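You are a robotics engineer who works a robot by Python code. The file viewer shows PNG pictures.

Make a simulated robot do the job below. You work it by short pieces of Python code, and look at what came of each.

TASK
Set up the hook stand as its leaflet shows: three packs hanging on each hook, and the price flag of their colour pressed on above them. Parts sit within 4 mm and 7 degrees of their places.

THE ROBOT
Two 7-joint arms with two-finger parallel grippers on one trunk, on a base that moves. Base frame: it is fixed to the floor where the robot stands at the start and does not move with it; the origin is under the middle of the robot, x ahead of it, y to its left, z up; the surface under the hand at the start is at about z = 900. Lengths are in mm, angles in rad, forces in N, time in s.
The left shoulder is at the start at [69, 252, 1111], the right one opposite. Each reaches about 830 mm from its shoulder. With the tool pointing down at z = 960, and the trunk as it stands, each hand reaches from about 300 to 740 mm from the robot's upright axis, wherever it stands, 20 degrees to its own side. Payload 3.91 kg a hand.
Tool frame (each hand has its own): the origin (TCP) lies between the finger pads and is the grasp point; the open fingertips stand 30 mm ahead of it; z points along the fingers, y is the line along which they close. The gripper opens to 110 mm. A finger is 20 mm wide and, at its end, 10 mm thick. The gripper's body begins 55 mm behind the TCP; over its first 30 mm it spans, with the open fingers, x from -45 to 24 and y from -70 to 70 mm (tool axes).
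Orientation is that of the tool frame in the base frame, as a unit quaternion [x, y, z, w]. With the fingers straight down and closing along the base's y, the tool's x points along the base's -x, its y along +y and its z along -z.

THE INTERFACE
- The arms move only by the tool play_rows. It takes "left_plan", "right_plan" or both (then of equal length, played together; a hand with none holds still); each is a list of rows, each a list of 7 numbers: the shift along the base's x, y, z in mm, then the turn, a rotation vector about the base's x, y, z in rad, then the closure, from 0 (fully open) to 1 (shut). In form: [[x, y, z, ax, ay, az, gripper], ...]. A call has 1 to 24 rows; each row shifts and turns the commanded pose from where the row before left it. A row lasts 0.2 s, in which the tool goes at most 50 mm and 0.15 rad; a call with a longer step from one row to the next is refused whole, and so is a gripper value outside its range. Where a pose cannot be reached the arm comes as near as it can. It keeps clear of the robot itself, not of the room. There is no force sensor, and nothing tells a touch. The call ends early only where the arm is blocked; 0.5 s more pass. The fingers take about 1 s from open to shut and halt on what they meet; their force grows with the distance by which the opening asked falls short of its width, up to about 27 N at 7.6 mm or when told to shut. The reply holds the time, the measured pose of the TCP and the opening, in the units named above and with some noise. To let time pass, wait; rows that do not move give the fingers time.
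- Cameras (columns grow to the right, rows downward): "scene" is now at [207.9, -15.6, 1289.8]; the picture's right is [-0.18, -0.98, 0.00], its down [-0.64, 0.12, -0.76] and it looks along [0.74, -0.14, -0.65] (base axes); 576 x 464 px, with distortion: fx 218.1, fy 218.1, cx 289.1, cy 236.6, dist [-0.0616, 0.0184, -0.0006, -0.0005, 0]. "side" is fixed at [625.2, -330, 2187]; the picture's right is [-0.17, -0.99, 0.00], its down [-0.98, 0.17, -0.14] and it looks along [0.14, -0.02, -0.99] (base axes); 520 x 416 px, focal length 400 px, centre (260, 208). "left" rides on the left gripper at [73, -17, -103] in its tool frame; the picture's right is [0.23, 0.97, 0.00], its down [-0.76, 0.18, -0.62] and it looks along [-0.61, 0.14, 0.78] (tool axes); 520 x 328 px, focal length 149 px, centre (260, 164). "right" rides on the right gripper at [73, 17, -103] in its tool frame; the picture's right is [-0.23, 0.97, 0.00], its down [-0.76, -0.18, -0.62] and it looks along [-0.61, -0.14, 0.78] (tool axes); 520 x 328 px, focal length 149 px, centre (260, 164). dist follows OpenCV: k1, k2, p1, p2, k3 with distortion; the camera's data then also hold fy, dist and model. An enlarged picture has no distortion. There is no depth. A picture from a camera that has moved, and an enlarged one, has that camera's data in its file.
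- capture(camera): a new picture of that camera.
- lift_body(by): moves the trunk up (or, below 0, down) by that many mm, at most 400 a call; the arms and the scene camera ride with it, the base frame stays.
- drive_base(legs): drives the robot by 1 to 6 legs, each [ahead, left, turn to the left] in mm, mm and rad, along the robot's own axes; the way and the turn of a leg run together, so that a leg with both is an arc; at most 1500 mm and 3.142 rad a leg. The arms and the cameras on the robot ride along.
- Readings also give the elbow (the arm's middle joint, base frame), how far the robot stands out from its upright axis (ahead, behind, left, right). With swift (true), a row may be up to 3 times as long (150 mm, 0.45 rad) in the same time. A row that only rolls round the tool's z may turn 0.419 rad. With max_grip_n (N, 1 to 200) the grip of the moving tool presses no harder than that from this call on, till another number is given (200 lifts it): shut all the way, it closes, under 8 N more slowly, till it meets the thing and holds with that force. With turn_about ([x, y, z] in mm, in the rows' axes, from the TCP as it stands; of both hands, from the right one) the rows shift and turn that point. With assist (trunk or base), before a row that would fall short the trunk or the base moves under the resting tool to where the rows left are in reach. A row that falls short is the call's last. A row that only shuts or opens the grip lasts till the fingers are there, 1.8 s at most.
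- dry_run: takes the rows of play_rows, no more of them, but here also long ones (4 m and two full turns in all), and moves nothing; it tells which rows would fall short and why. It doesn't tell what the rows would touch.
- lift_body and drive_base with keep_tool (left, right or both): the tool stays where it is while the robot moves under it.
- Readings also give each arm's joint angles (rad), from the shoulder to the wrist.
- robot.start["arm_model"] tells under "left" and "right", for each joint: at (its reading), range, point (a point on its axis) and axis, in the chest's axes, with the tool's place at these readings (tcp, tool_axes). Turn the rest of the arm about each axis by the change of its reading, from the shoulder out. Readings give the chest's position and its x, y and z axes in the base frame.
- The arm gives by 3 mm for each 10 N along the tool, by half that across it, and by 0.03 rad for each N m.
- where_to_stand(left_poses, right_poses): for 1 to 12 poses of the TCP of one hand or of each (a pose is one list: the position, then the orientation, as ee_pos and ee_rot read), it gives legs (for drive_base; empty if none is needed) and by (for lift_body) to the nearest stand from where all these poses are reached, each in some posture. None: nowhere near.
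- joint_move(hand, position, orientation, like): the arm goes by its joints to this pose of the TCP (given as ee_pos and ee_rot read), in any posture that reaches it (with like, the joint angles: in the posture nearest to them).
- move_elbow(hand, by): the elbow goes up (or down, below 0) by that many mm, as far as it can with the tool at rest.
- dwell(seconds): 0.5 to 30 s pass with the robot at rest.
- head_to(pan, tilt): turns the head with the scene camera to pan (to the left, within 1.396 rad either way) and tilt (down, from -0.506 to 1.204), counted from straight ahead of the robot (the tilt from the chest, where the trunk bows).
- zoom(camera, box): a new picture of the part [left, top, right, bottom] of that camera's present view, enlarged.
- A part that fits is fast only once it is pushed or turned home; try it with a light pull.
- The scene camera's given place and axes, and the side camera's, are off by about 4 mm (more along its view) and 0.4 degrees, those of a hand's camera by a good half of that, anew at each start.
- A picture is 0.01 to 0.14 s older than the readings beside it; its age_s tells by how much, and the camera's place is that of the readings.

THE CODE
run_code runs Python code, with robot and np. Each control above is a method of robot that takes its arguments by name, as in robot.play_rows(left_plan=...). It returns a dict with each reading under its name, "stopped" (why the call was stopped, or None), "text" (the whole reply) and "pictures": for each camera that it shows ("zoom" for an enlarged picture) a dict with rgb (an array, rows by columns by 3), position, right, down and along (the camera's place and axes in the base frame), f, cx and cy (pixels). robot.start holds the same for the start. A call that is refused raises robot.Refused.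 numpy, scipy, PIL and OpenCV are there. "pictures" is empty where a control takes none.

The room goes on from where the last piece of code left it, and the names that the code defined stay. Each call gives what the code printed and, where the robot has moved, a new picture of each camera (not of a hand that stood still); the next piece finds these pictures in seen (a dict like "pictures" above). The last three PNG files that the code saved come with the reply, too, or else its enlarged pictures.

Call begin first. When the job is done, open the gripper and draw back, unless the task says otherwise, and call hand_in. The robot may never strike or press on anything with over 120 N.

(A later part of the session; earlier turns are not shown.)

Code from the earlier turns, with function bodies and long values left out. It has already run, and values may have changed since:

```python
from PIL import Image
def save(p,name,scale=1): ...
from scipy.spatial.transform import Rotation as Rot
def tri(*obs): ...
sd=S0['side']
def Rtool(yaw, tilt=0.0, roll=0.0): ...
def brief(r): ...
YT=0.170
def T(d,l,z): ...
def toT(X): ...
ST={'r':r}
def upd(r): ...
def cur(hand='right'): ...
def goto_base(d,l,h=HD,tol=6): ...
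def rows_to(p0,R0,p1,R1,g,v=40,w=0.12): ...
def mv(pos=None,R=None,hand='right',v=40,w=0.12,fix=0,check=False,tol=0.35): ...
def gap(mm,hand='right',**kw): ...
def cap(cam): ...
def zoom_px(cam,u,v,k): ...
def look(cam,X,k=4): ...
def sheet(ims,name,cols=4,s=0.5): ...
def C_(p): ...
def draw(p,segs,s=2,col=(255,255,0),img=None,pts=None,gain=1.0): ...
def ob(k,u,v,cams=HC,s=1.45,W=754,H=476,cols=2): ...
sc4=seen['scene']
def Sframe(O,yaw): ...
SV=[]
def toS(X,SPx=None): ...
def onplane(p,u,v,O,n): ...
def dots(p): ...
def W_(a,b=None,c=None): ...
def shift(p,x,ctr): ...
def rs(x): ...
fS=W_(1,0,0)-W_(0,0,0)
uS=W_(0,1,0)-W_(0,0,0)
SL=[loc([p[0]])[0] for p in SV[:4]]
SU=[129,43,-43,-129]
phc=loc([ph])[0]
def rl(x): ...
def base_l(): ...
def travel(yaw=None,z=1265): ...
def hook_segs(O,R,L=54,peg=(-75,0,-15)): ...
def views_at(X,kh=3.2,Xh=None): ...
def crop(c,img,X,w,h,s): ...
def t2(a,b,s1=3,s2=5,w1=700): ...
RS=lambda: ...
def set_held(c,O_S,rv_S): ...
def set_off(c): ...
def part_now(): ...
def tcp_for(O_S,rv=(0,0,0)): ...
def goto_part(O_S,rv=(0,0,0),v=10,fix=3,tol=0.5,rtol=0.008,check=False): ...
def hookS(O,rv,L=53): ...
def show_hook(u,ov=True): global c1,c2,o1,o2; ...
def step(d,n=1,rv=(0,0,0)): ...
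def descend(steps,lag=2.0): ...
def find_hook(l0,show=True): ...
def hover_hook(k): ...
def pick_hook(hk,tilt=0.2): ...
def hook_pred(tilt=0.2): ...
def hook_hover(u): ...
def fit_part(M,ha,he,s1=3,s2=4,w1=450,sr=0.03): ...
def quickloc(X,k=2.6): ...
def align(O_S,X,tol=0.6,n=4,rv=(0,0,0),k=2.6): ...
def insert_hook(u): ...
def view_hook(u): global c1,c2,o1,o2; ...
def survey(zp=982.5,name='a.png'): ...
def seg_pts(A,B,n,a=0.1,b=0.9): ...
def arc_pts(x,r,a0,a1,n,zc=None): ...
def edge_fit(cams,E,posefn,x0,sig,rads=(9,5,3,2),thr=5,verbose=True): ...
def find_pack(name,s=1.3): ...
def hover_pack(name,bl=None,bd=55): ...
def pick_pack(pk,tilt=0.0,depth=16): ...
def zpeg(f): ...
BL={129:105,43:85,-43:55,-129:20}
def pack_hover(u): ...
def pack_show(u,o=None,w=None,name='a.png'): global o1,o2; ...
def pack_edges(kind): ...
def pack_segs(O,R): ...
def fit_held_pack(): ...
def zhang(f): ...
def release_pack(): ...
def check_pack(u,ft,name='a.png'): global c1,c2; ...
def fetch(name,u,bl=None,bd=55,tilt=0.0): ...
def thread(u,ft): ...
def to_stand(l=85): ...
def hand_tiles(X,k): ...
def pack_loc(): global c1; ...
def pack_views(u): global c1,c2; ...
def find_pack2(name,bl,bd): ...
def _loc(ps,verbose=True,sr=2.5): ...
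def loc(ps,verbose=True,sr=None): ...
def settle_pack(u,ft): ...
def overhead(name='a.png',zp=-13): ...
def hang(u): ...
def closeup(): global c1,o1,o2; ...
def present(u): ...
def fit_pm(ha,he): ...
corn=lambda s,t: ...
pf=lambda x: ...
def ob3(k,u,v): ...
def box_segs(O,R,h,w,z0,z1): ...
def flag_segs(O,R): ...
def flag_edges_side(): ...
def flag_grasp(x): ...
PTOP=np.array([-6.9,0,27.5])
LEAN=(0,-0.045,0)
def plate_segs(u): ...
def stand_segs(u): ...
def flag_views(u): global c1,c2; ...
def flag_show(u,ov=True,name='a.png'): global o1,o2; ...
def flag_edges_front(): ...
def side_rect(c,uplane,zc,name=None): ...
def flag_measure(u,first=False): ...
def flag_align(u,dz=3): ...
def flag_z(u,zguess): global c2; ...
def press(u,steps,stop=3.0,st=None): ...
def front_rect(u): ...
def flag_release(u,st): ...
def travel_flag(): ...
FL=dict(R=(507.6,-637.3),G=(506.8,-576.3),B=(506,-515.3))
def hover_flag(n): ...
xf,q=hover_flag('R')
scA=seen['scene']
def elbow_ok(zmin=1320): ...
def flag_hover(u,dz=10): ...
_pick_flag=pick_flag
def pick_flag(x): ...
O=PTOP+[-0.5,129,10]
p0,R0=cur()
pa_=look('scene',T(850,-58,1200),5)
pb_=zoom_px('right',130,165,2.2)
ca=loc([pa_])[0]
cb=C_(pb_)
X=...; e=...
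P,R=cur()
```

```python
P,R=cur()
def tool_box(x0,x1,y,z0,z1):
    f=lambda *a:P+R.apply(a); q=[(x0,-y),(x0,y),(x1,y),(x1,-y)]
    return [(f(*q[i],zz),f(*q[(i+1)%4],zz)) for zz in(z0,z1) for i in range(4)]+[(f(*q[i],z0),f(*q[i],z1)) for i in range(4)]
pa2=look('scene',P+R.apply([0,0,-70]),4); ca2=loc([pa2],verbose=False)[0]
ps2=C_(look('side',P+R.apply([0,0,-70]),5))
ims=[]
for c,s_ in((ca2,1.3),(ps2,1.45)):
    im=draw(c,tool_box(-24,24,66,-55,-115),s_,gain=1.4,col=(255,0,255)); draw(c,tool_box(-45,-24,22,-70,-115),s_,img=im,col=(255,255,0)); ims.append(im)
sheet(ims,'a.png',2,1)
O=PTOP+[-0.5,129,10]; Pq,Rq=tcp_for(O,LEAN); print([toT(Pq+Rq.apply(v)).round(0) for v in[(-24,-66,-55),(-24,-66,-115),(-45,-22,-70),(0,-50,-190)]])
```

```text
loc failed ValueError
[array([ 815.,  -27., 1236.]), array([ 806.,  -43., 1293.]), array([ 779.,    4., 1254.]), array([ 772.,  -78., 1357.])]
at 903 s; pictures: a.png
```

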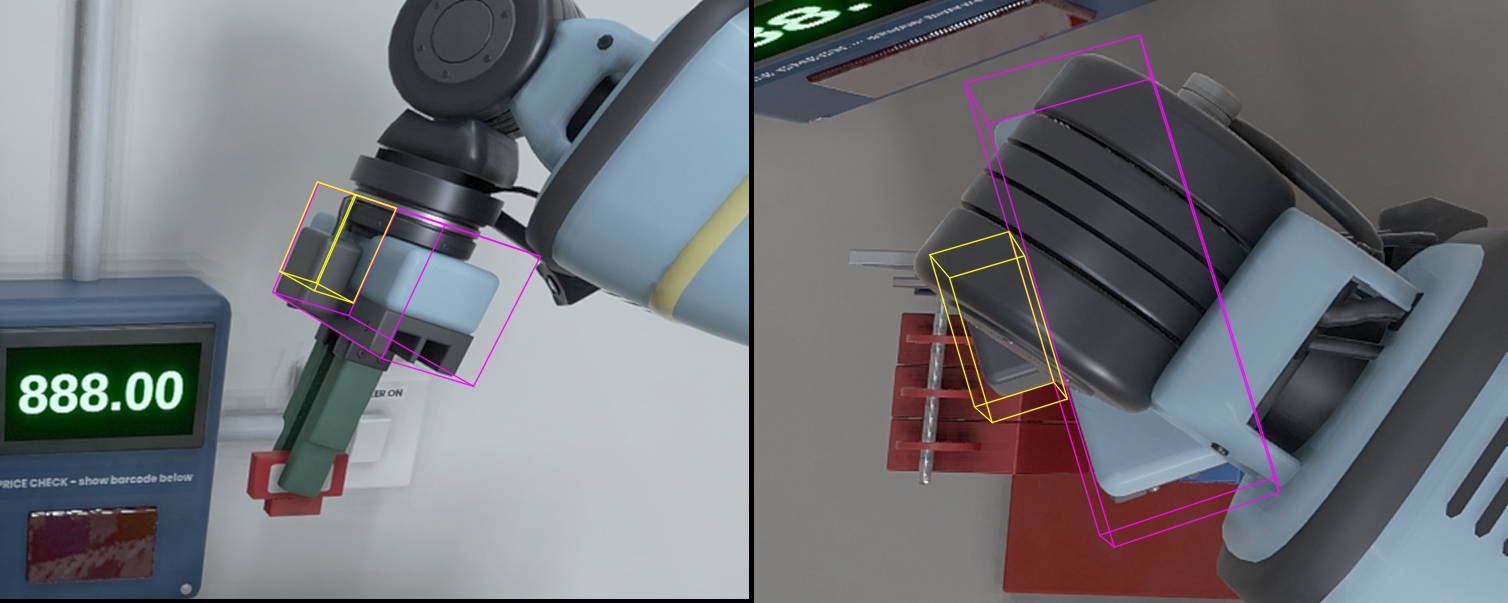

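```python
def flag_hover(u,dz=10,front=22):
    O=PTOP+[-0.05*dz,u,dz]
    P,R=tcp_for(O+[-front,0,60],LEAN); mv(P,R,v=30,check=True); elbow_ok(1345); goto_part(O+[-front,0,6],LEAN,v=20,fix=0,check=True); elbow_ok(1300)
    goto_part(O,LEAN,v=8,fix=0,check=True)
flag_hover(129); o,w,q=flag_measure(129,True); flag_show(129); brief(ST['r'])
```

```text
elbow [ 476. -248. 1360.] [2.285, 0.962, -1.981, 1.312, 1.932, -1.417, -0.403]
 part [-30.88 128.42  44.98] [ -3. -43.   0.] n 0
 elbow [ 475. -256. 1345.] [2.229, 1.0, -2.023, 1.389, 1.906, -1.316, -0.382]
 part [ -7.5 130.2  37.2] [  0. -48.   1.] n 0
 loc n 22 med px 0.02 dS [ 3.92  3.14 -1.71]
 flag at [ -5.58 129.25  36.53] [ -0. -48.   1.] roll -0 q 0.98 dflag -0.25 dplate 1.85
t 908.3 stop None base [41.9, 118.7, 0.665] chest [32.2, 107.2, 1258.9] trunk [-505.0, 9.0]
 R [744.2, 118.4, 1173.0] [-0.627, 0.764, 0.076, 0.131] gap 9.0 q [2.185, 0.977, -2.009, 1.292, 1.913, -1.309, -0.457] elb [514.8, -165.1, 1339.4]
 L [276.5, 479.3, 1302.9] [-0.328, 0.945, 0.0, 0.001] gap 110.0 q [2.023, 0.52, -1.253, 1.651, -1.241, 2.0, -1.895] elb [30.6, 606.2, 1352.8]
at 908 s; pictures: scene, right, side, a.png
```

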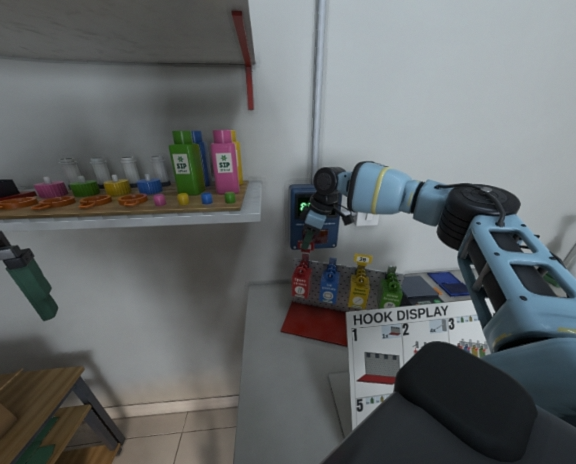

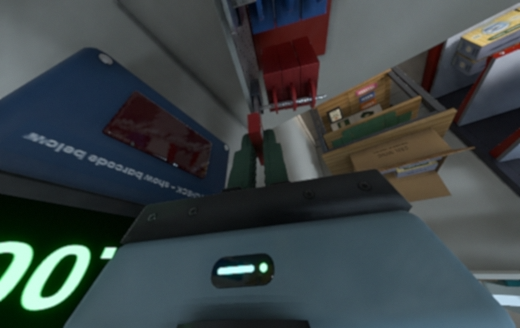

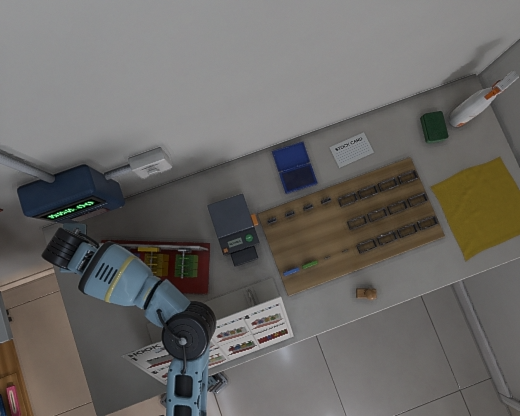

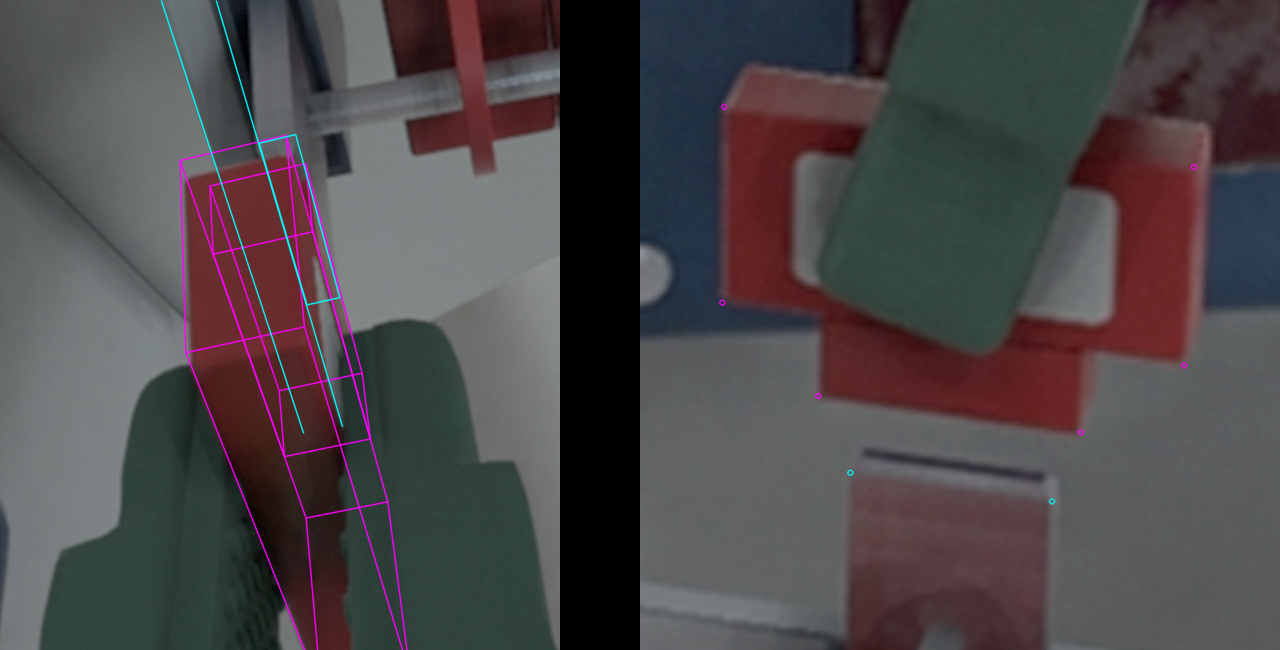

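```python
def put_flag(u):
    assert flag_align(u),'not aligned'
    st=press(u,[2.5,2.5,2.5,2.5,2.5,2.5,2,2],stop=5.5)
    if st['z']>18.9: print('NOT HOME'); flag_views(u); flag_show(u,False); return st
    ims=[front_rect(u)]; z0=st['z']
    st=press(u,[st['cmd']-18.5],stop=99,st=st)
    for k in range(5):
        st=press(u,[-1.1],stop=99,st=st)
        if st['z']>z0+1.2: break
    ims.append(front_rect(u))
    for im in ims: im[::25,::4]=(255,0,255)
    sheet(ims,'a.png',2,1.0)
    st=press(u,[3.5,st['cmd']-3.5-13.5],stop=99,st=st)
    return st
st=put_flag(129)
```

```text
loc n 23 med px 0.02 dS [ 3.81  3.1  -1.55]
 flag at [ -7.05 128.84  31.92] [ -0. -48.   1.] roll 0 q 0.78 dflag 0.05 dplate -0.15
 loc n 23 med px 0.02 dS [ 3.85  3.1  -1.55]
 flag at [ -6.7  129.    29.97] [ -0. -48.   1.] roll 3 q 0.93 dflag -0.05 dplate 0.25
  cmd 27.5  seen z 27.50 u 129.02 roll 4 q 1.00  hand [ -6.9  128.03  27.67] 9.0
  cmd 25.0  seen z 25.02 u 129.06 roll 1 q 1.00  hand [ -5.9  127.12  25.17] 9.0
  cmd 22.5  seen z 22.47 u 129.22 roll 2 q 1.00  hand [ -5.59 128.61  22.67] 9.0
  cmd 20.0  seen z 19.67 u 128.91 roll 1 q 1.00  hand [ -5.92 127.22  19.87] 9.0
  cmd 17.5  seen z 18.01 u 129.01 roll 2 q 1.00  hand [ -7.26 128.78  17.67] 9.0
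  cmd 15.0  seen z 17.95 u 129.12 roll 4 q 0.98  hand [ -7.33 128.83  17.68] 9.0
  cmd 13.0  seen z 17.88 u 129.11 roll 3 q 1.00  hand [ -7.25 128.89  17.59] 9.0
  cmd 11.0  seen z 17.79 u 129.14 roll 4 q 1.00  hand [ -7.3  128.93  17.6 ] 9.0
  cmd 18.5  seen z 18.10 u 129.29 roll 4 q 1.00  hand [ -7.06 128.99  17.68] 9.0
  cmd 19.6  seen z 18.17 u 129.31 roll 2 q 0.98  hand [ -6.98 129.1   17.78] 9.0
  cmd 20.7  seen z 20.48 u 128.77 roll 5 q 1.00  hand [ -6.33 127.82  21.07] 9.0
  cmd 17.2  seen z 18.09 u 129.33 roll 7 q 1.00  hand [ -6.02 127.61  17.87] 9.0
  cmd 13.5  seen z 18.02 u 129.36 roll 5 q 0.98  hand [ -5.95 127.67  17.78] 9.0
at 925 s; pictures: scene, right, side, a.png
```

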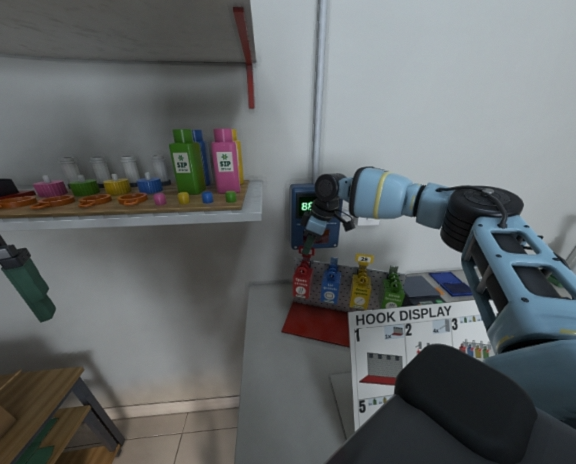

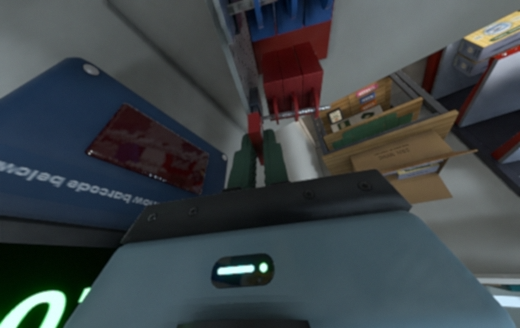

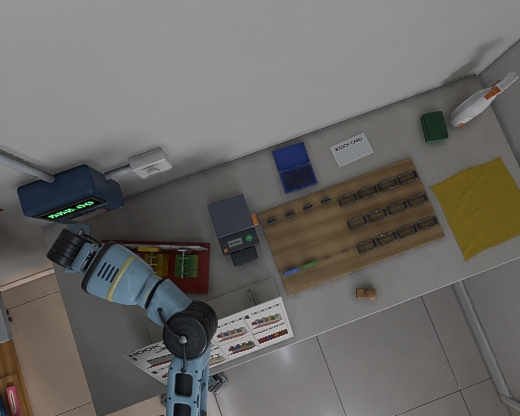

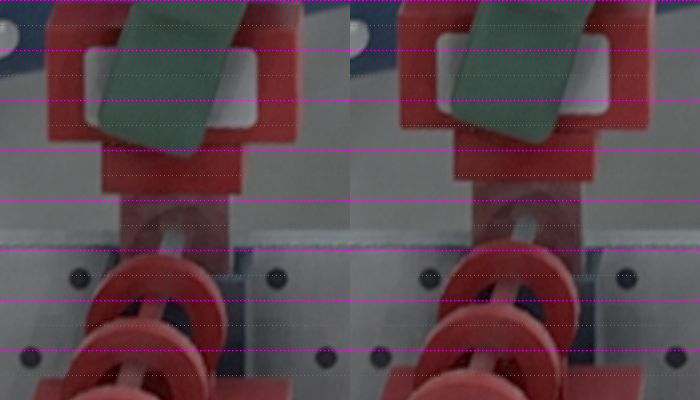

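```python
flag_release(129,st)
mv(cur()[0]-25*fS); travel_flag(); goto_base(-25,-380)
xf,q=hover_flag('G'); assert q>0.45 and abs(xf[0]-FL['G'][0])<3.5 and abs(xf[1]-FL['G'][1])<5
pick_flag(xf); elbow_ok(); to_stand(BL[-129]); flag_hover(-129,front=0); o,w,q=flag_measure(-129,True); flag_show(-129)
```

```text
flag rests z 18.27 u 129.38 roll 6 q 1.00
base T [ -24.  -378.6] hd 0.5 stopped None t 937.1
 flag G [ 505.27 -571.6     0.66  907.32] q 0.59
 pick err (array([-0.57, -0.68, -0.67]), array([2., 1., 5.])) gap 9.4 9.3
 elbow [ 360. -799. 1328.] [2.265, 1.203, -1.696, 1.276, 1.908, -1.815, -0.92]
base T [53.9 21.7] hd 0.498 stopped None t 952.8
 elbow [ 385. -456. 1311.] [2.704, 1.414, -2.229, 1.6, 1.84, -1.616, -0.522]
 part [  -5.63 -128.01   48.03] [  5. -50.   3.] n 0
 elbow [ 379. -463. 1303.] [2.684, 1.445, -2.372, 1.651, 1.805, -1.477, -0.532]
 part [  -6.85 -128.58   38.91] [  2. -49.  -4.] n 0
 loc n 25 med px 0.02 dS [ 2.78  2.74 -1.36]
Traceback (most recent call last):
  File "code101", line 5, in <module>
    pick_flag(xf); elbow_ok(); to_stand(BL[-129]); flag_hover(-129,front=0); o,w,q=flag_measure(-129,True); flag_show(-129)
                                                                                   ~~~~~~~~~~~~^^^^^^^^^^^
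  File "code90", line 13, in flag_measure
    x,q=edge_fit([c2],flag_edges_front(),pf_,np.array([o[1]+du,o[2]+dz,w[0]*100]),np.array([3,3,3]),verbose=False,rads=(5,3,2))
        ~~~~~~~~^^^^^^^^^^^^^^^^^^^^^^^^^^^^^^^^^^^^^^^^^^^^^^^^^^^^^^^^^^^^^^^^^^^^^^^^^^^^^^^^^^^^^^^^^^^^^^^^^^^^^^^^^^^^^^^
  File "code56", line 28, in edge_fit
    s=least_squares(rf,x,loss='cauchy',f_scale=max(1,rad/3)); x=s.x
  File "code56", line 27, in rf
    return np.r_[np.concatenate([((proj(c,X[ok])-q)*n).sum(1) for c,ok,q,n in obs if ok.any()])/0.6,(x-x0)/sig]
                 ~~~~~~~~~~~~~~^^^^^^^^^^^^^^^^^^^^^^^^^^^^^^^^^^^^^^^^^^^^^^^^^^^^^^^^^^^^^^^^
ValueError: need at least one array to concatenate
at 961 s; pictures: scene, right, left, side, c.png, b.png
```

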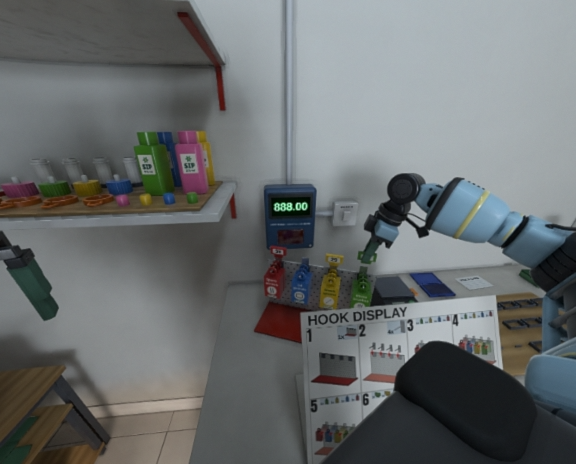

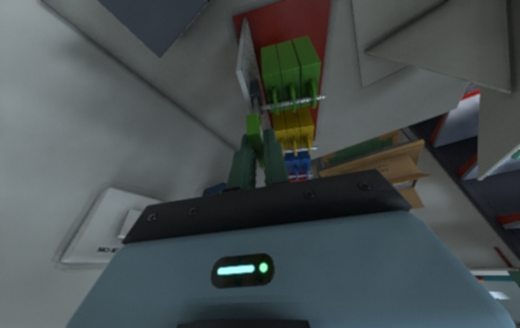

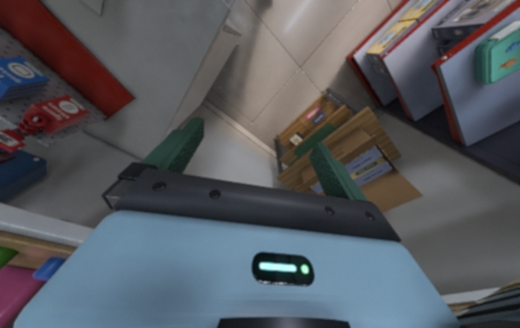

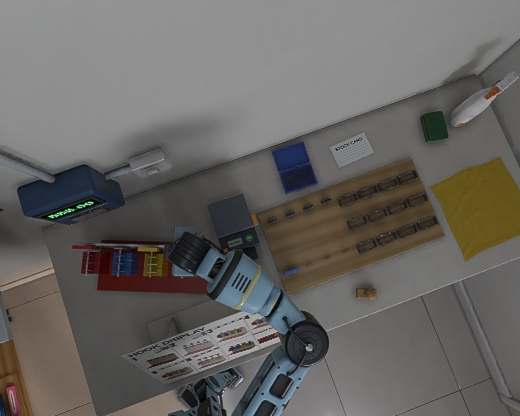

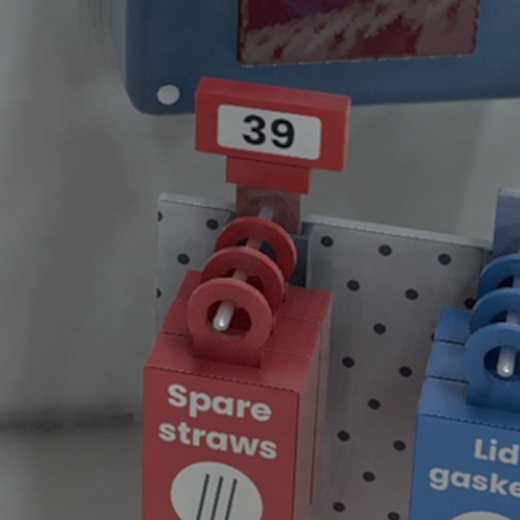

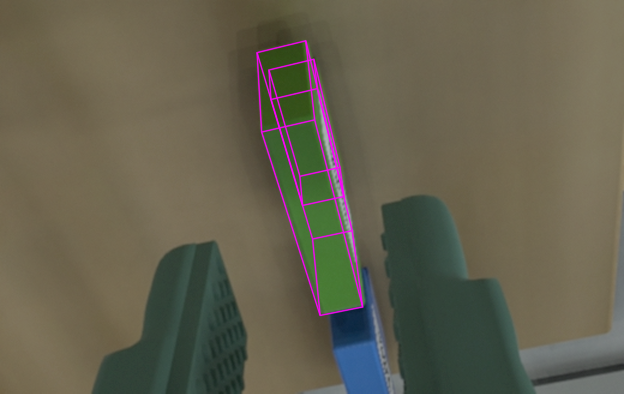

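```python
_edge_fit=edge_fit
def edge_fit(cams,E,posefn,x0,sig,**kw):
    try: return _edge_fit(cams,E,posefn,x0,sig,**kw)
    except ValueError: return np.array(x0,float),0.0
t,Rh=ST['held']; ST['held']=(t+Rh.apply([0,-3,3.2]),Rh)
o,w,q=flag_measure(-129,True); flag_show(-129)
```

```text
loc n 22 med px 0.02 dS [ 2.84  2.85 -1.37]
 flag at [  -6.4  -131.48   40.82] [ -4. -49.  -4.] roll -4 q 0.91 dflag 0.75 dplate 0.05
at 961 s; pictures: scene, side, a.png
```

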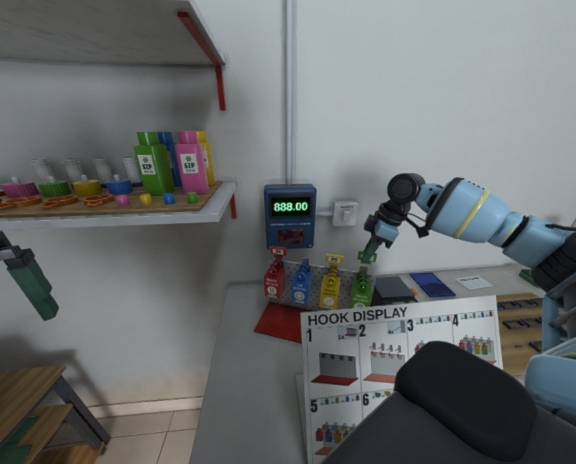

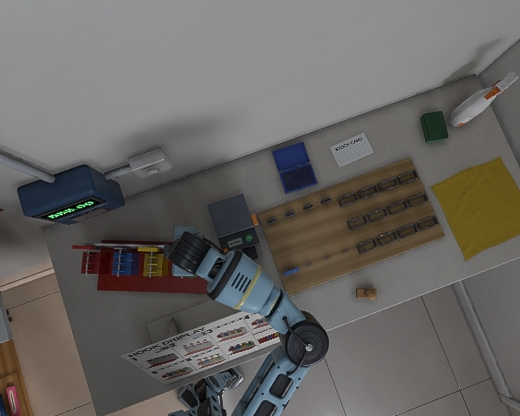

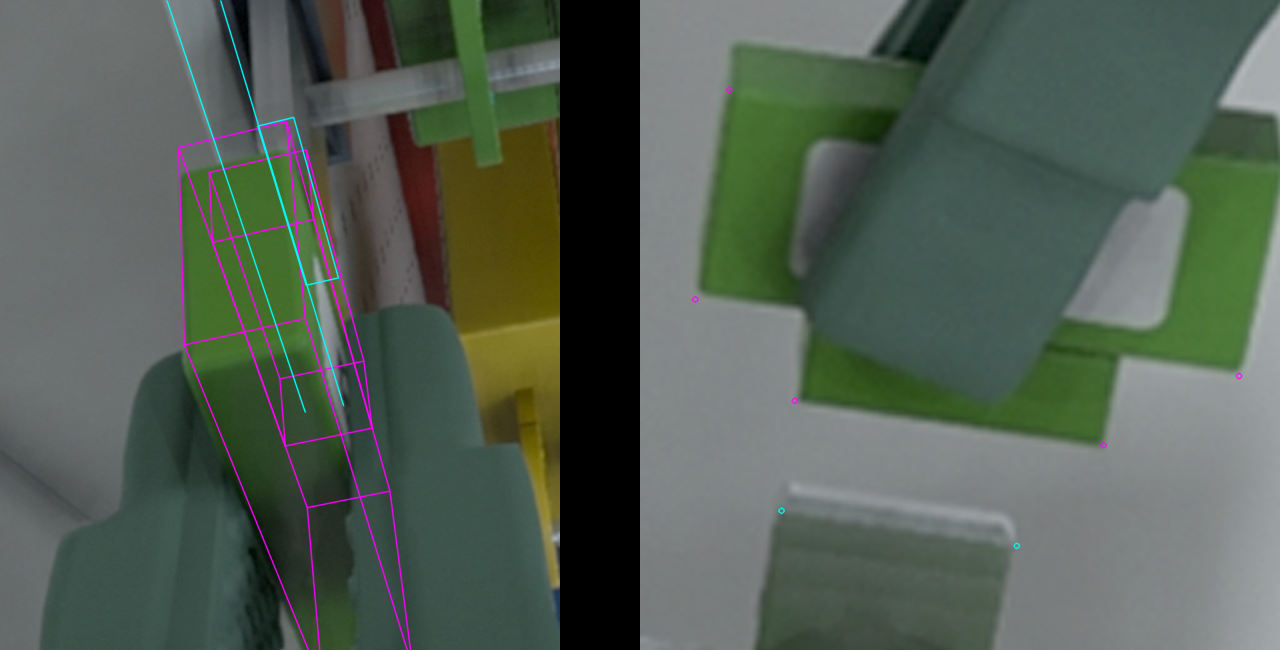

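```python
st=put_flag(-128.8); brief(ST['r'])
```

```text
loc n 25 med px 0.02 dS [ 3.2   3.1  -1.28]
 flag at [  -6.83 -129.03   31.27] [ -2. -50.  -7.] roll -11 q 0.83 dflag 0.05 dplate -0.15
  cmd 28.8  seen z 28.64 u -128.49 roll -2 q 0.85  hand [  -7.07 -129.13   27.57] 9.3
  cmd 26.3  seen z 25.76 u -128.53 roll -5 q 0.85  hand [  -6.07 -128.26   25.87] 9.3
  cmd 23.8  seen z 23.24 u -128.45 roll -1 q 0.81  hand [  -7.17 -127.88   22.47] 9.3
  cmd 21.3  seen z 20.80 u -128.42 roll -1 q 0.89  hand [  -6.48 -128.24   19.97] 9.3
  cmd 18.8  seen z 18.60 u -128.29 roll -6 q 0.91  hand [  -5.7  -127.57   18.57] 9.3
  cmd 16.3  seen z 17.83 u -128.50 roll -5 q 0.91  hand [  -6.02 -127.79   18.06] 9.3
  cmd 14.3  seen z 17.77 u -128.53 roll -7 q 0.91  hand [  -8.2  -127.63   17.86] 9.3
  cmd 12.3  seen z 17.68 u -128.48 roll -5 q 0.91  hand [  -8.19 -127.63   17.87] 9.3
  cmd 18.5  seen z 17.89 u -128.50 roll -4 q 0.89  hand [  -8.19 -127.72   17.96] 9.3
  cmd 19.6  seen z 17.98 u -128.49 roll -2 q 0.89  hand [  -8.19 -127.72   18.06] 9.3
  cmd 20.7  seen z 19.04 u -128.46 roll -3 q 0.89  hand [  -7.13 -127.91   18.46] 9.3
  cmd 17.2  seen z 17.90 u -128.45 roll -4 q 0.87  hand [  -7.23 -128.7    18.36] 9.3
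  cmd 13.5  seen z 17.73 u -128.47 roll -5 q 0.91  hand [  -7.39 -128.56   18.27] 9.3
t 977.6 stop None base [49.5, 30.0, 0.668] chest [41.4, 23.0, 1257.7] trunk [-507.0, 8.0]
 R [692.5, -132.4, 1151.4] [-0.625, 0.765, 0.078, 0.132] gap 9.3 q [2.608, 1.506, -2.269, 1.702, 1.752, -1.459, -0.511] elb [455.7, -396.1, 1275.6]
 L [281.5, 392.7, 1301.1] [-0.329, 0.944, -0.001, 0.0] gap 110.0 q [2.03, 0.52, -1.246, 1.653, -1.239, 2.005, -1.888] elb [37.0, 520.6, 1354.4]
at 978 s; pictures: scene, right, side, a.png
```

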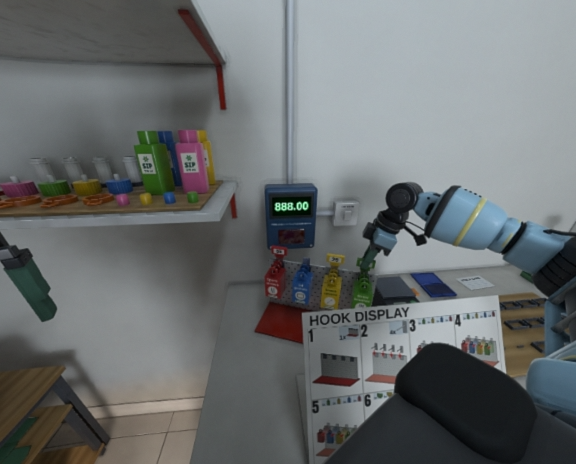

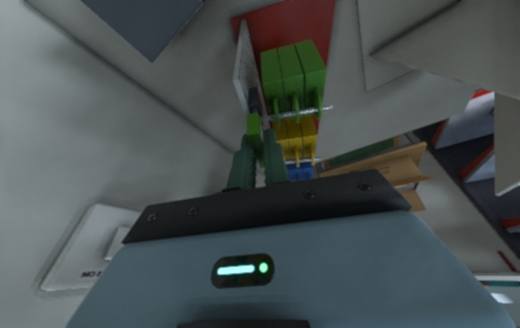

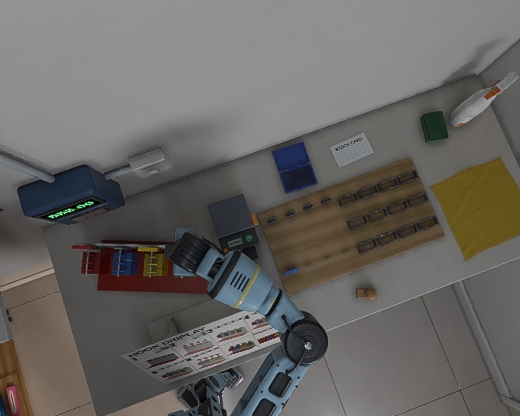

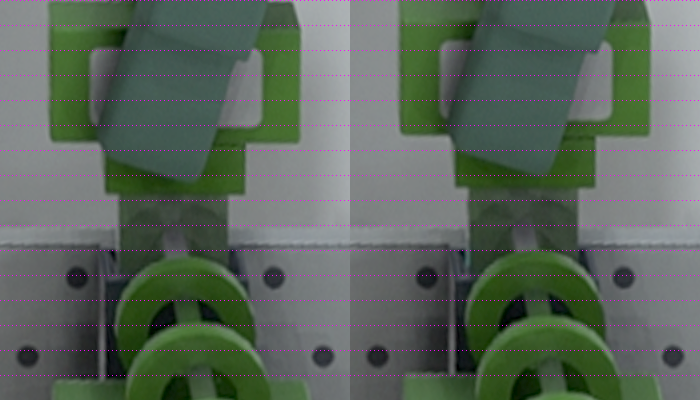

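```python
flag_release(-128.8,st)
travel_flag(); goto_base(-25,-370)
pf=lambda x:(T(x[0],x[1],910.5),Rot.from_euler('z',YT+x[2]/100))
FL['B']=(504.6,-513.5)
xf,q=hover_flag('B'); assert q>0.45 and abs(xf[0]-FL['B'][0])<3.5 and abs(xf[1]-FL['B'][1])<5
xf[3]=910.5
pick_flag(xf); elbow_ok(); to_stand(BL[43]); flag_hover(43,front=10); o,w,q=flag_measure(43,True); flag_show(43)
```

```text
flag rests z 18.26 u -128.41 roll -4 q 0.91
base T [ -28.  -368.9] hd 0.496 stopped None t 987.8
 flag B [ 504.45 -514.33    1.1   910.5 ] q 0.54
 pick err (array([ 0.51, -1.1 ,  0.05]), array([-0., -4., -4.])) gap 8.9 8.9
 elbow [ 352. -787. 1334.] [2.311, 1.194, -1.784, 1.265, 1.934, -1.785, -0.934]
base T [54.3 86.9] hd 0.505 stopped None t 1005.0
 elbow [ 440. -318. 1364.] [2.552, 1.1, -2.244, 1.419, 1.995, -1.417, -0.483]
 part [-17.42  45.07  44.24] [  6. -48.   2.] n 0
 elbow [ 442. -326. 1334.] [2.384, 1.175, -2.135, 1.496, 1.894, -1.342, -0.45]
 part [-5.18 42.77 36.68] [ -4. -50.   2.] n 0
 loc n 36 med px 0.03 dS [ 3.43  3.11 -1.7 ]
 flag at [-6.2  45.77 36.89] [  0. -50.   2.] roll 0 q 1.00 dflag 0.55 dplate -0.35
at 1011 s; pictures: scene, right, left, side, c.png, b.png, a.png
```

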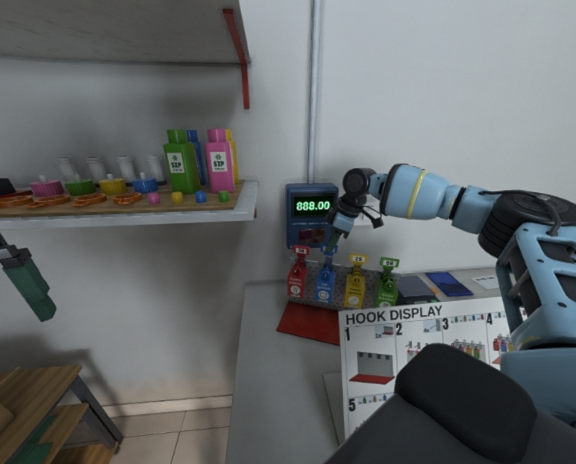

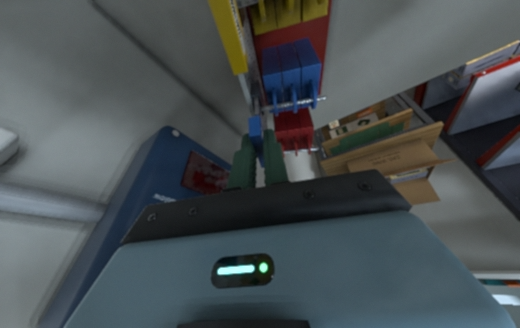

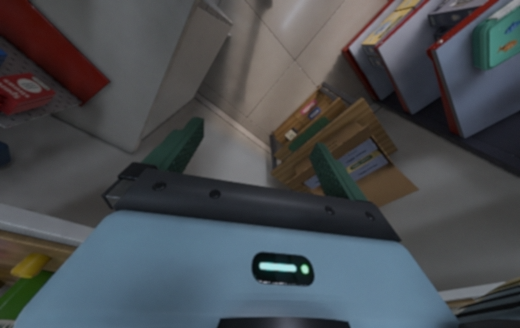

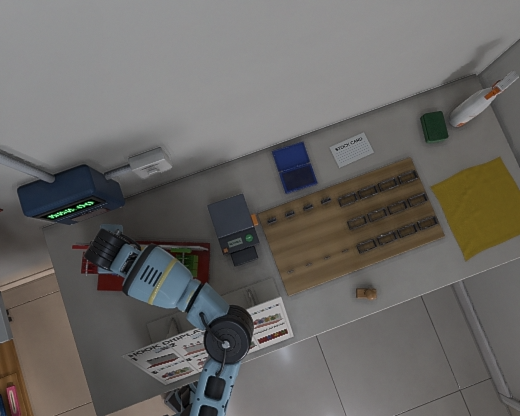

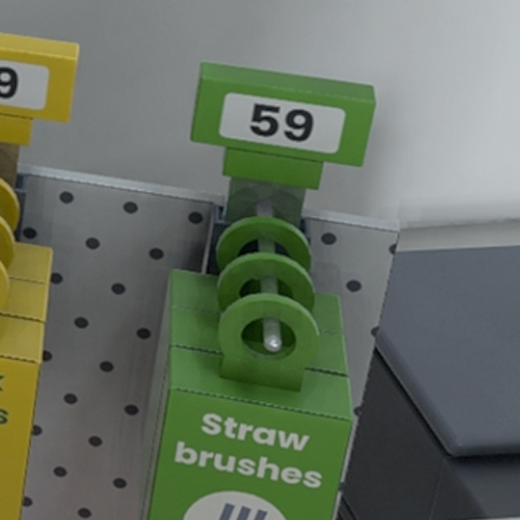

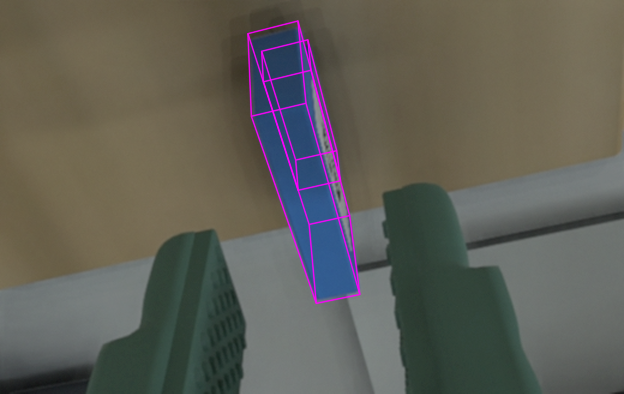

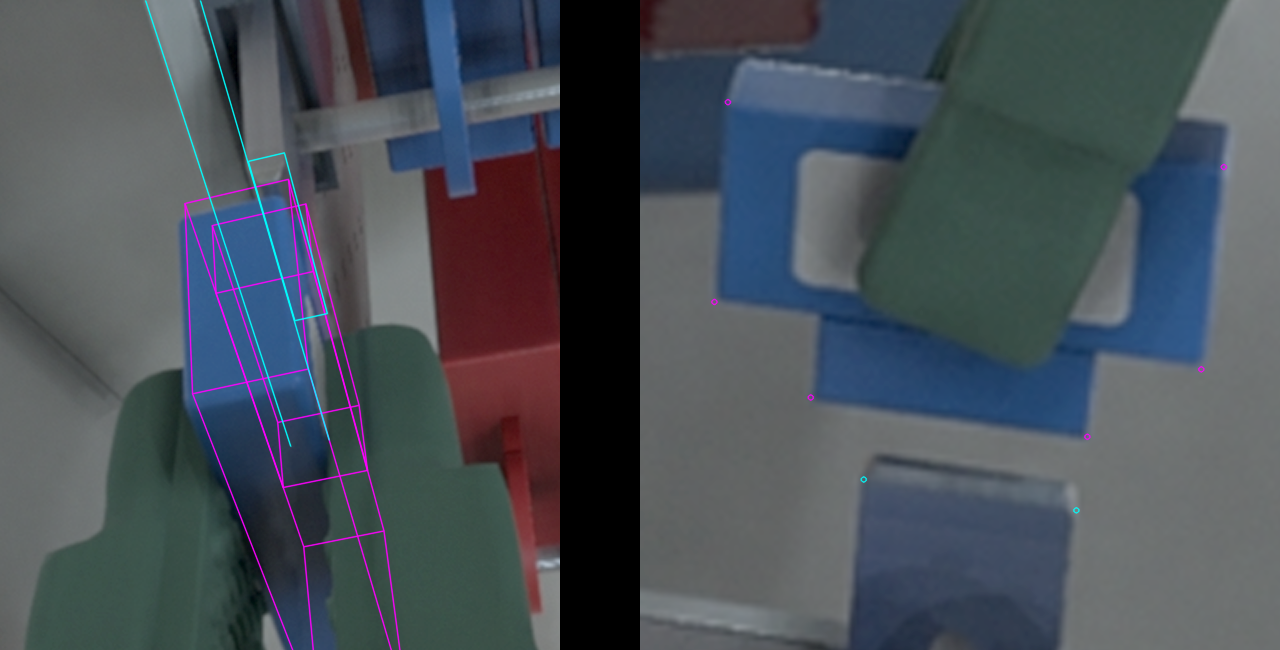

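```python
t,Rh=ST['held']; ST['held']=(t+Rh.apply([0,3,0]),Rh); ST['off']=(ST['off'][0]-3*uS,ST['off'][1])
flag_measure(43)
st=put_flag(43.1)
```

```text
loc n 35 med px 0.02 dS [ 3.34  3.12 -1.75]
 flag at [-5.51 45.83 36.51] [  0. -50.   2.] roll 2 q 1.00 dflag -0.75 dplate -0.05
 loc n 38 med px 0.03 dS [ 4.24  3.46 -0.96]
 flag at [-6.85 44.09 30.6 ] [  0. -46.  -5.] roll -4 q 1.00 dflag 0.05 dplate 1.45
 loc n 36 med px 0.02 dS [ 3.56  3.07 -1.47]
 flag at [-6.42 43.14 30.53] [  0. -46.  -5.] roll -3 q 1.00 dflag -0.05 dplate -1.45
 loc n 37 med px 0.03 dS [ 4.21  3.48 -1.01]
 flag at [-7.56 42.83 30.67] [  0. -46.  -5.] roll -3 q 1.00 dflag 0.05 dplate 1.15
 loc n 36 med px 0.03 dS [ 4.24  3.34 -1.  ]
 flag at [-7.36 42.82 30.5 ] [  0. -46.  -5.] roll -4 q 1.00 dflag -0.05 dplate 0.15
  cmd 28.0  seen z 27.70 u 42.99 roll -0 q 1.00  hand [-7.09 43.49 27.1 ] 8.9
  cmd 25.5  seen z 26.55 u 43.14 roll -3 q 1.00  hand [-5.76 43.97 25.6 ] 8.9
  cmd 23.0  seen z 22.86 u 43.22 roll -2 q 0.96  hand [-6.73 43.06 22.39] 8.9
  cmd 20.5  seen z 20.68 u 43.11 roll -7 q 0.96  hand [-5.61 43.84 20.58] 8.9
  cmd 18.0  seen z 18.31 u 43.18 roll -7 q 0.98  hand [-5.84 44.53 18.21] 8.9
  cmd 15.5  seen z 18.17 u 43.50 roll -3 q 0.94  hand [-6.05 44.76 18.11] 8.9
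  cmd 13.5  seen z 18.13 u 43.59 roll 0 q 0.94  hand [-6.07 44.69 18.11] 8.9
  cmd 11.5  seen z 18.09 u 43.55 roll -1 q 0.93  hand [-6.12 44.73 18.02] 8.9
  cmd 18.5  seen z 18.25 u 43.50 roll -4 q 0.96  hand [-6.12 44.79 18.2 ] 8.9
  cmd 19.6  seen z 18.43 u 43.60 roll -4 q 0.96  hand [-6.15 44.78 18.37] 8.9
  cmd 20.7  seen z 19.95 u 43.57 roll -8 q 0.89  hand [-6.77 43.92 18.98] 8.9
  cmd 17.2  seen z 18.24 u 43.58 roll -7 q 0.98  hand [-6.39 44.63 17.3 ] 8.9
  cmd 13.5  seen z 18.18 u 43.55 roll -1 q 0.91  hand [-6.49 44.47 17.22] 8.9
at 1030 s; pictures: scene, right, side, a.png
```

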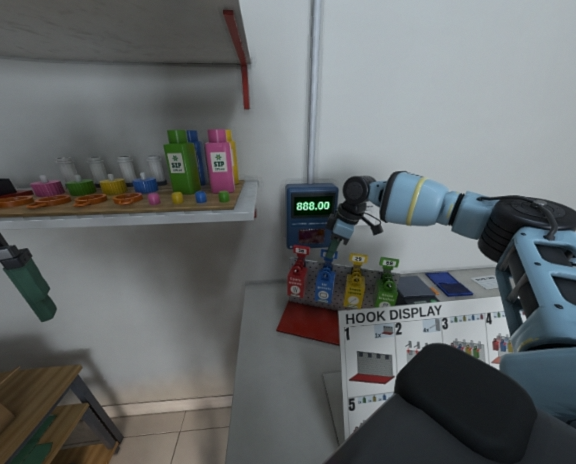

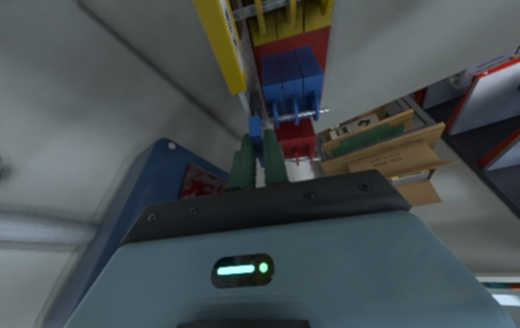

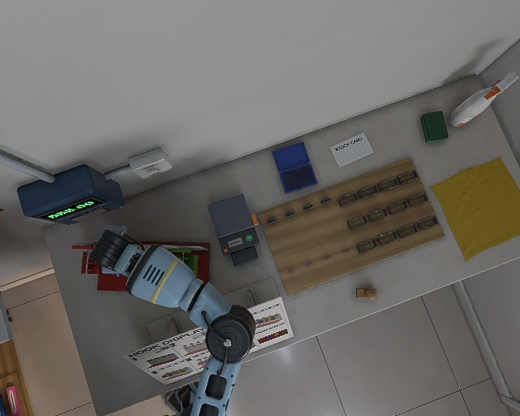

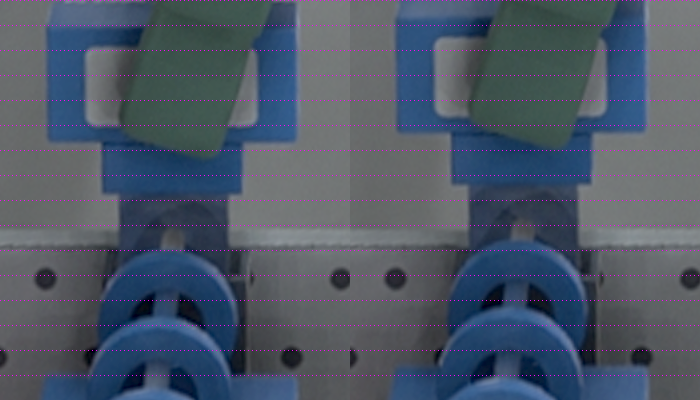

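```python
flag_release(43.1,st)
mv(cur()[0]-25*fS); travel_flag(); mv(T(560,base_l()-330,1290),Rtool(YT),check=True); gap(110)
for u in SU:
    x,q=flag_z(u,18); print('flag',u,'z %.2f u %.2f roll %.0f q %.2f'%(x[1],x[0],x[2]*10,q))
pfr=look('scene',W_(-30,0,-20),3.6); save(pfr,'b.png',1.7)
goto_base(-40,-330); upd(robot.dwell(seconds=3)); overhead('a.png')
now=cap('side')
Image.fromarray(np.hstack([sd['rgb'][60:400],now['rgb'][60:400]])).resize((1560,510),Image.LANCZOS).save('c.png')
```

```text
flag rests z 18.46 u 43.58 roll 2 q 1.00
Traceback (most recent call last):
  File "code106", line 3, in <module>
    mv(cur()[0]-25*fS); travel_flag(); mv(T(560,base_l()-330,1290),Rtool(YT),check=True); gap(110)
                                       ~~^^^^^^^^^^^^^^^^^^^^^^^^^^^^^^^^^^^^^^^^^^^^^^^
  File "code18", line 20, in mv
    if 'would fall short' in t: raise RuntimeError(t)
                                ^^^^^^^^^^^^^^^^^^^^^
RuntimeError: right hand would fall short: row 10, 11, 12, 13, 14 (row 10: joint 1, 6 at its end (1 is at the shoulder); short by 9.0 mm and 0.122 rad; another posture of the arm reaches the last pose; with assist the robot looks for a place from which the rows are in reach)
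at 1038 s; pictures: scene, right, side, c.png
```

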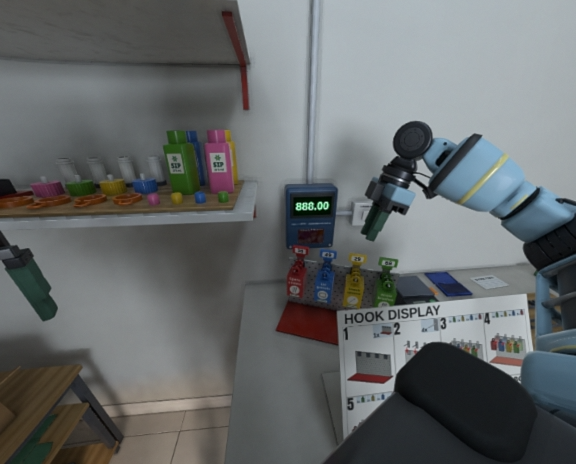

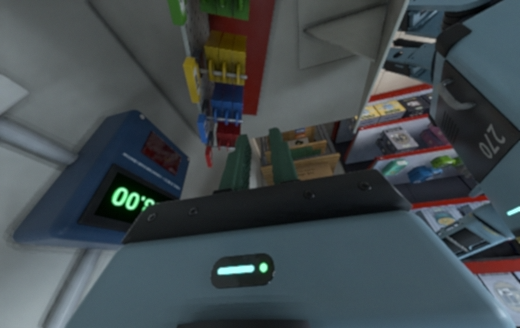

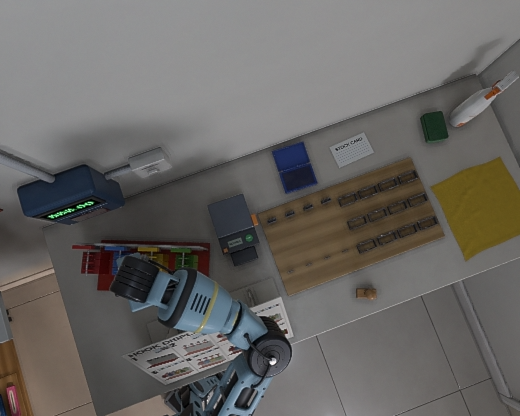

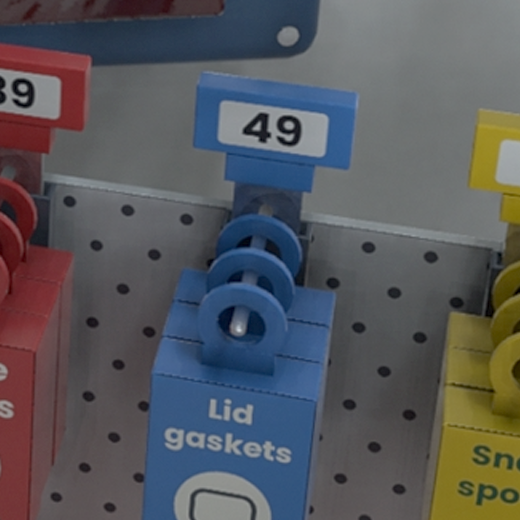

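```python
gap(110)
for u in SU:
    x,q=flag_z(u,18); print('flag',u,'z %.2f u %.2f roll %.0f q %.2f'%(x[1],x[0],x[2]*10,q))
pfr=look('scene',W_(-30,0,-20),3.6); save(pfr,'b.png',1.5)
goto_base(-40,-380); upd(robot.dwell(seconds=3)); overhead('a.png')
now=cap('side')
Image.fromarray(np.hstack([sd['rgb'][60:400],now['rgb'][60:400]])).resize((1456,476),Image.LANCZOS).save('c.png'); brief(ST['r'])
```

```text
flag 129 z 18.27 u 129.35 roll 6 q 0.98
flag 43 z 18.46 u 43.53 roll 0 q 1.00
flag -43 z 18.17 u -42.65 roll -4 q 0.81
flag -129 z 18.19 u -128.36 roll 3 q 0.81
base T [ -37.5 -372.9] hd 0.5 stopped None t 1045.0
panel offset 0.25
panel offset 0.85
t 1048.0 stop None base [26.1, -374.3, 0.67] chest [18.4, -383.0, 1259.1] trunk [-508.0, 6.0]
 R [614.2, -517.5, 1269.0] [0.756, -0.637, -0.111, -0.098] gap 110.1 q [2.611, 1.389, -1.988, 1.665, 1.983, -1.789, -0.714] elb [440.5, -781.0, 1315.4]
 L [260.6, -11.3, 1302.4] [-0.33, 0.944, 0.001, 0.001] gap 110.0 q [2.028, 0.52, -1.253, 1.651, -1.239, 2.0, -1.894] elb [14.8, 112.3, 1356.7]
at 1048 s; pictures: scene, right, left, side, b.png, a.png, c.png
```

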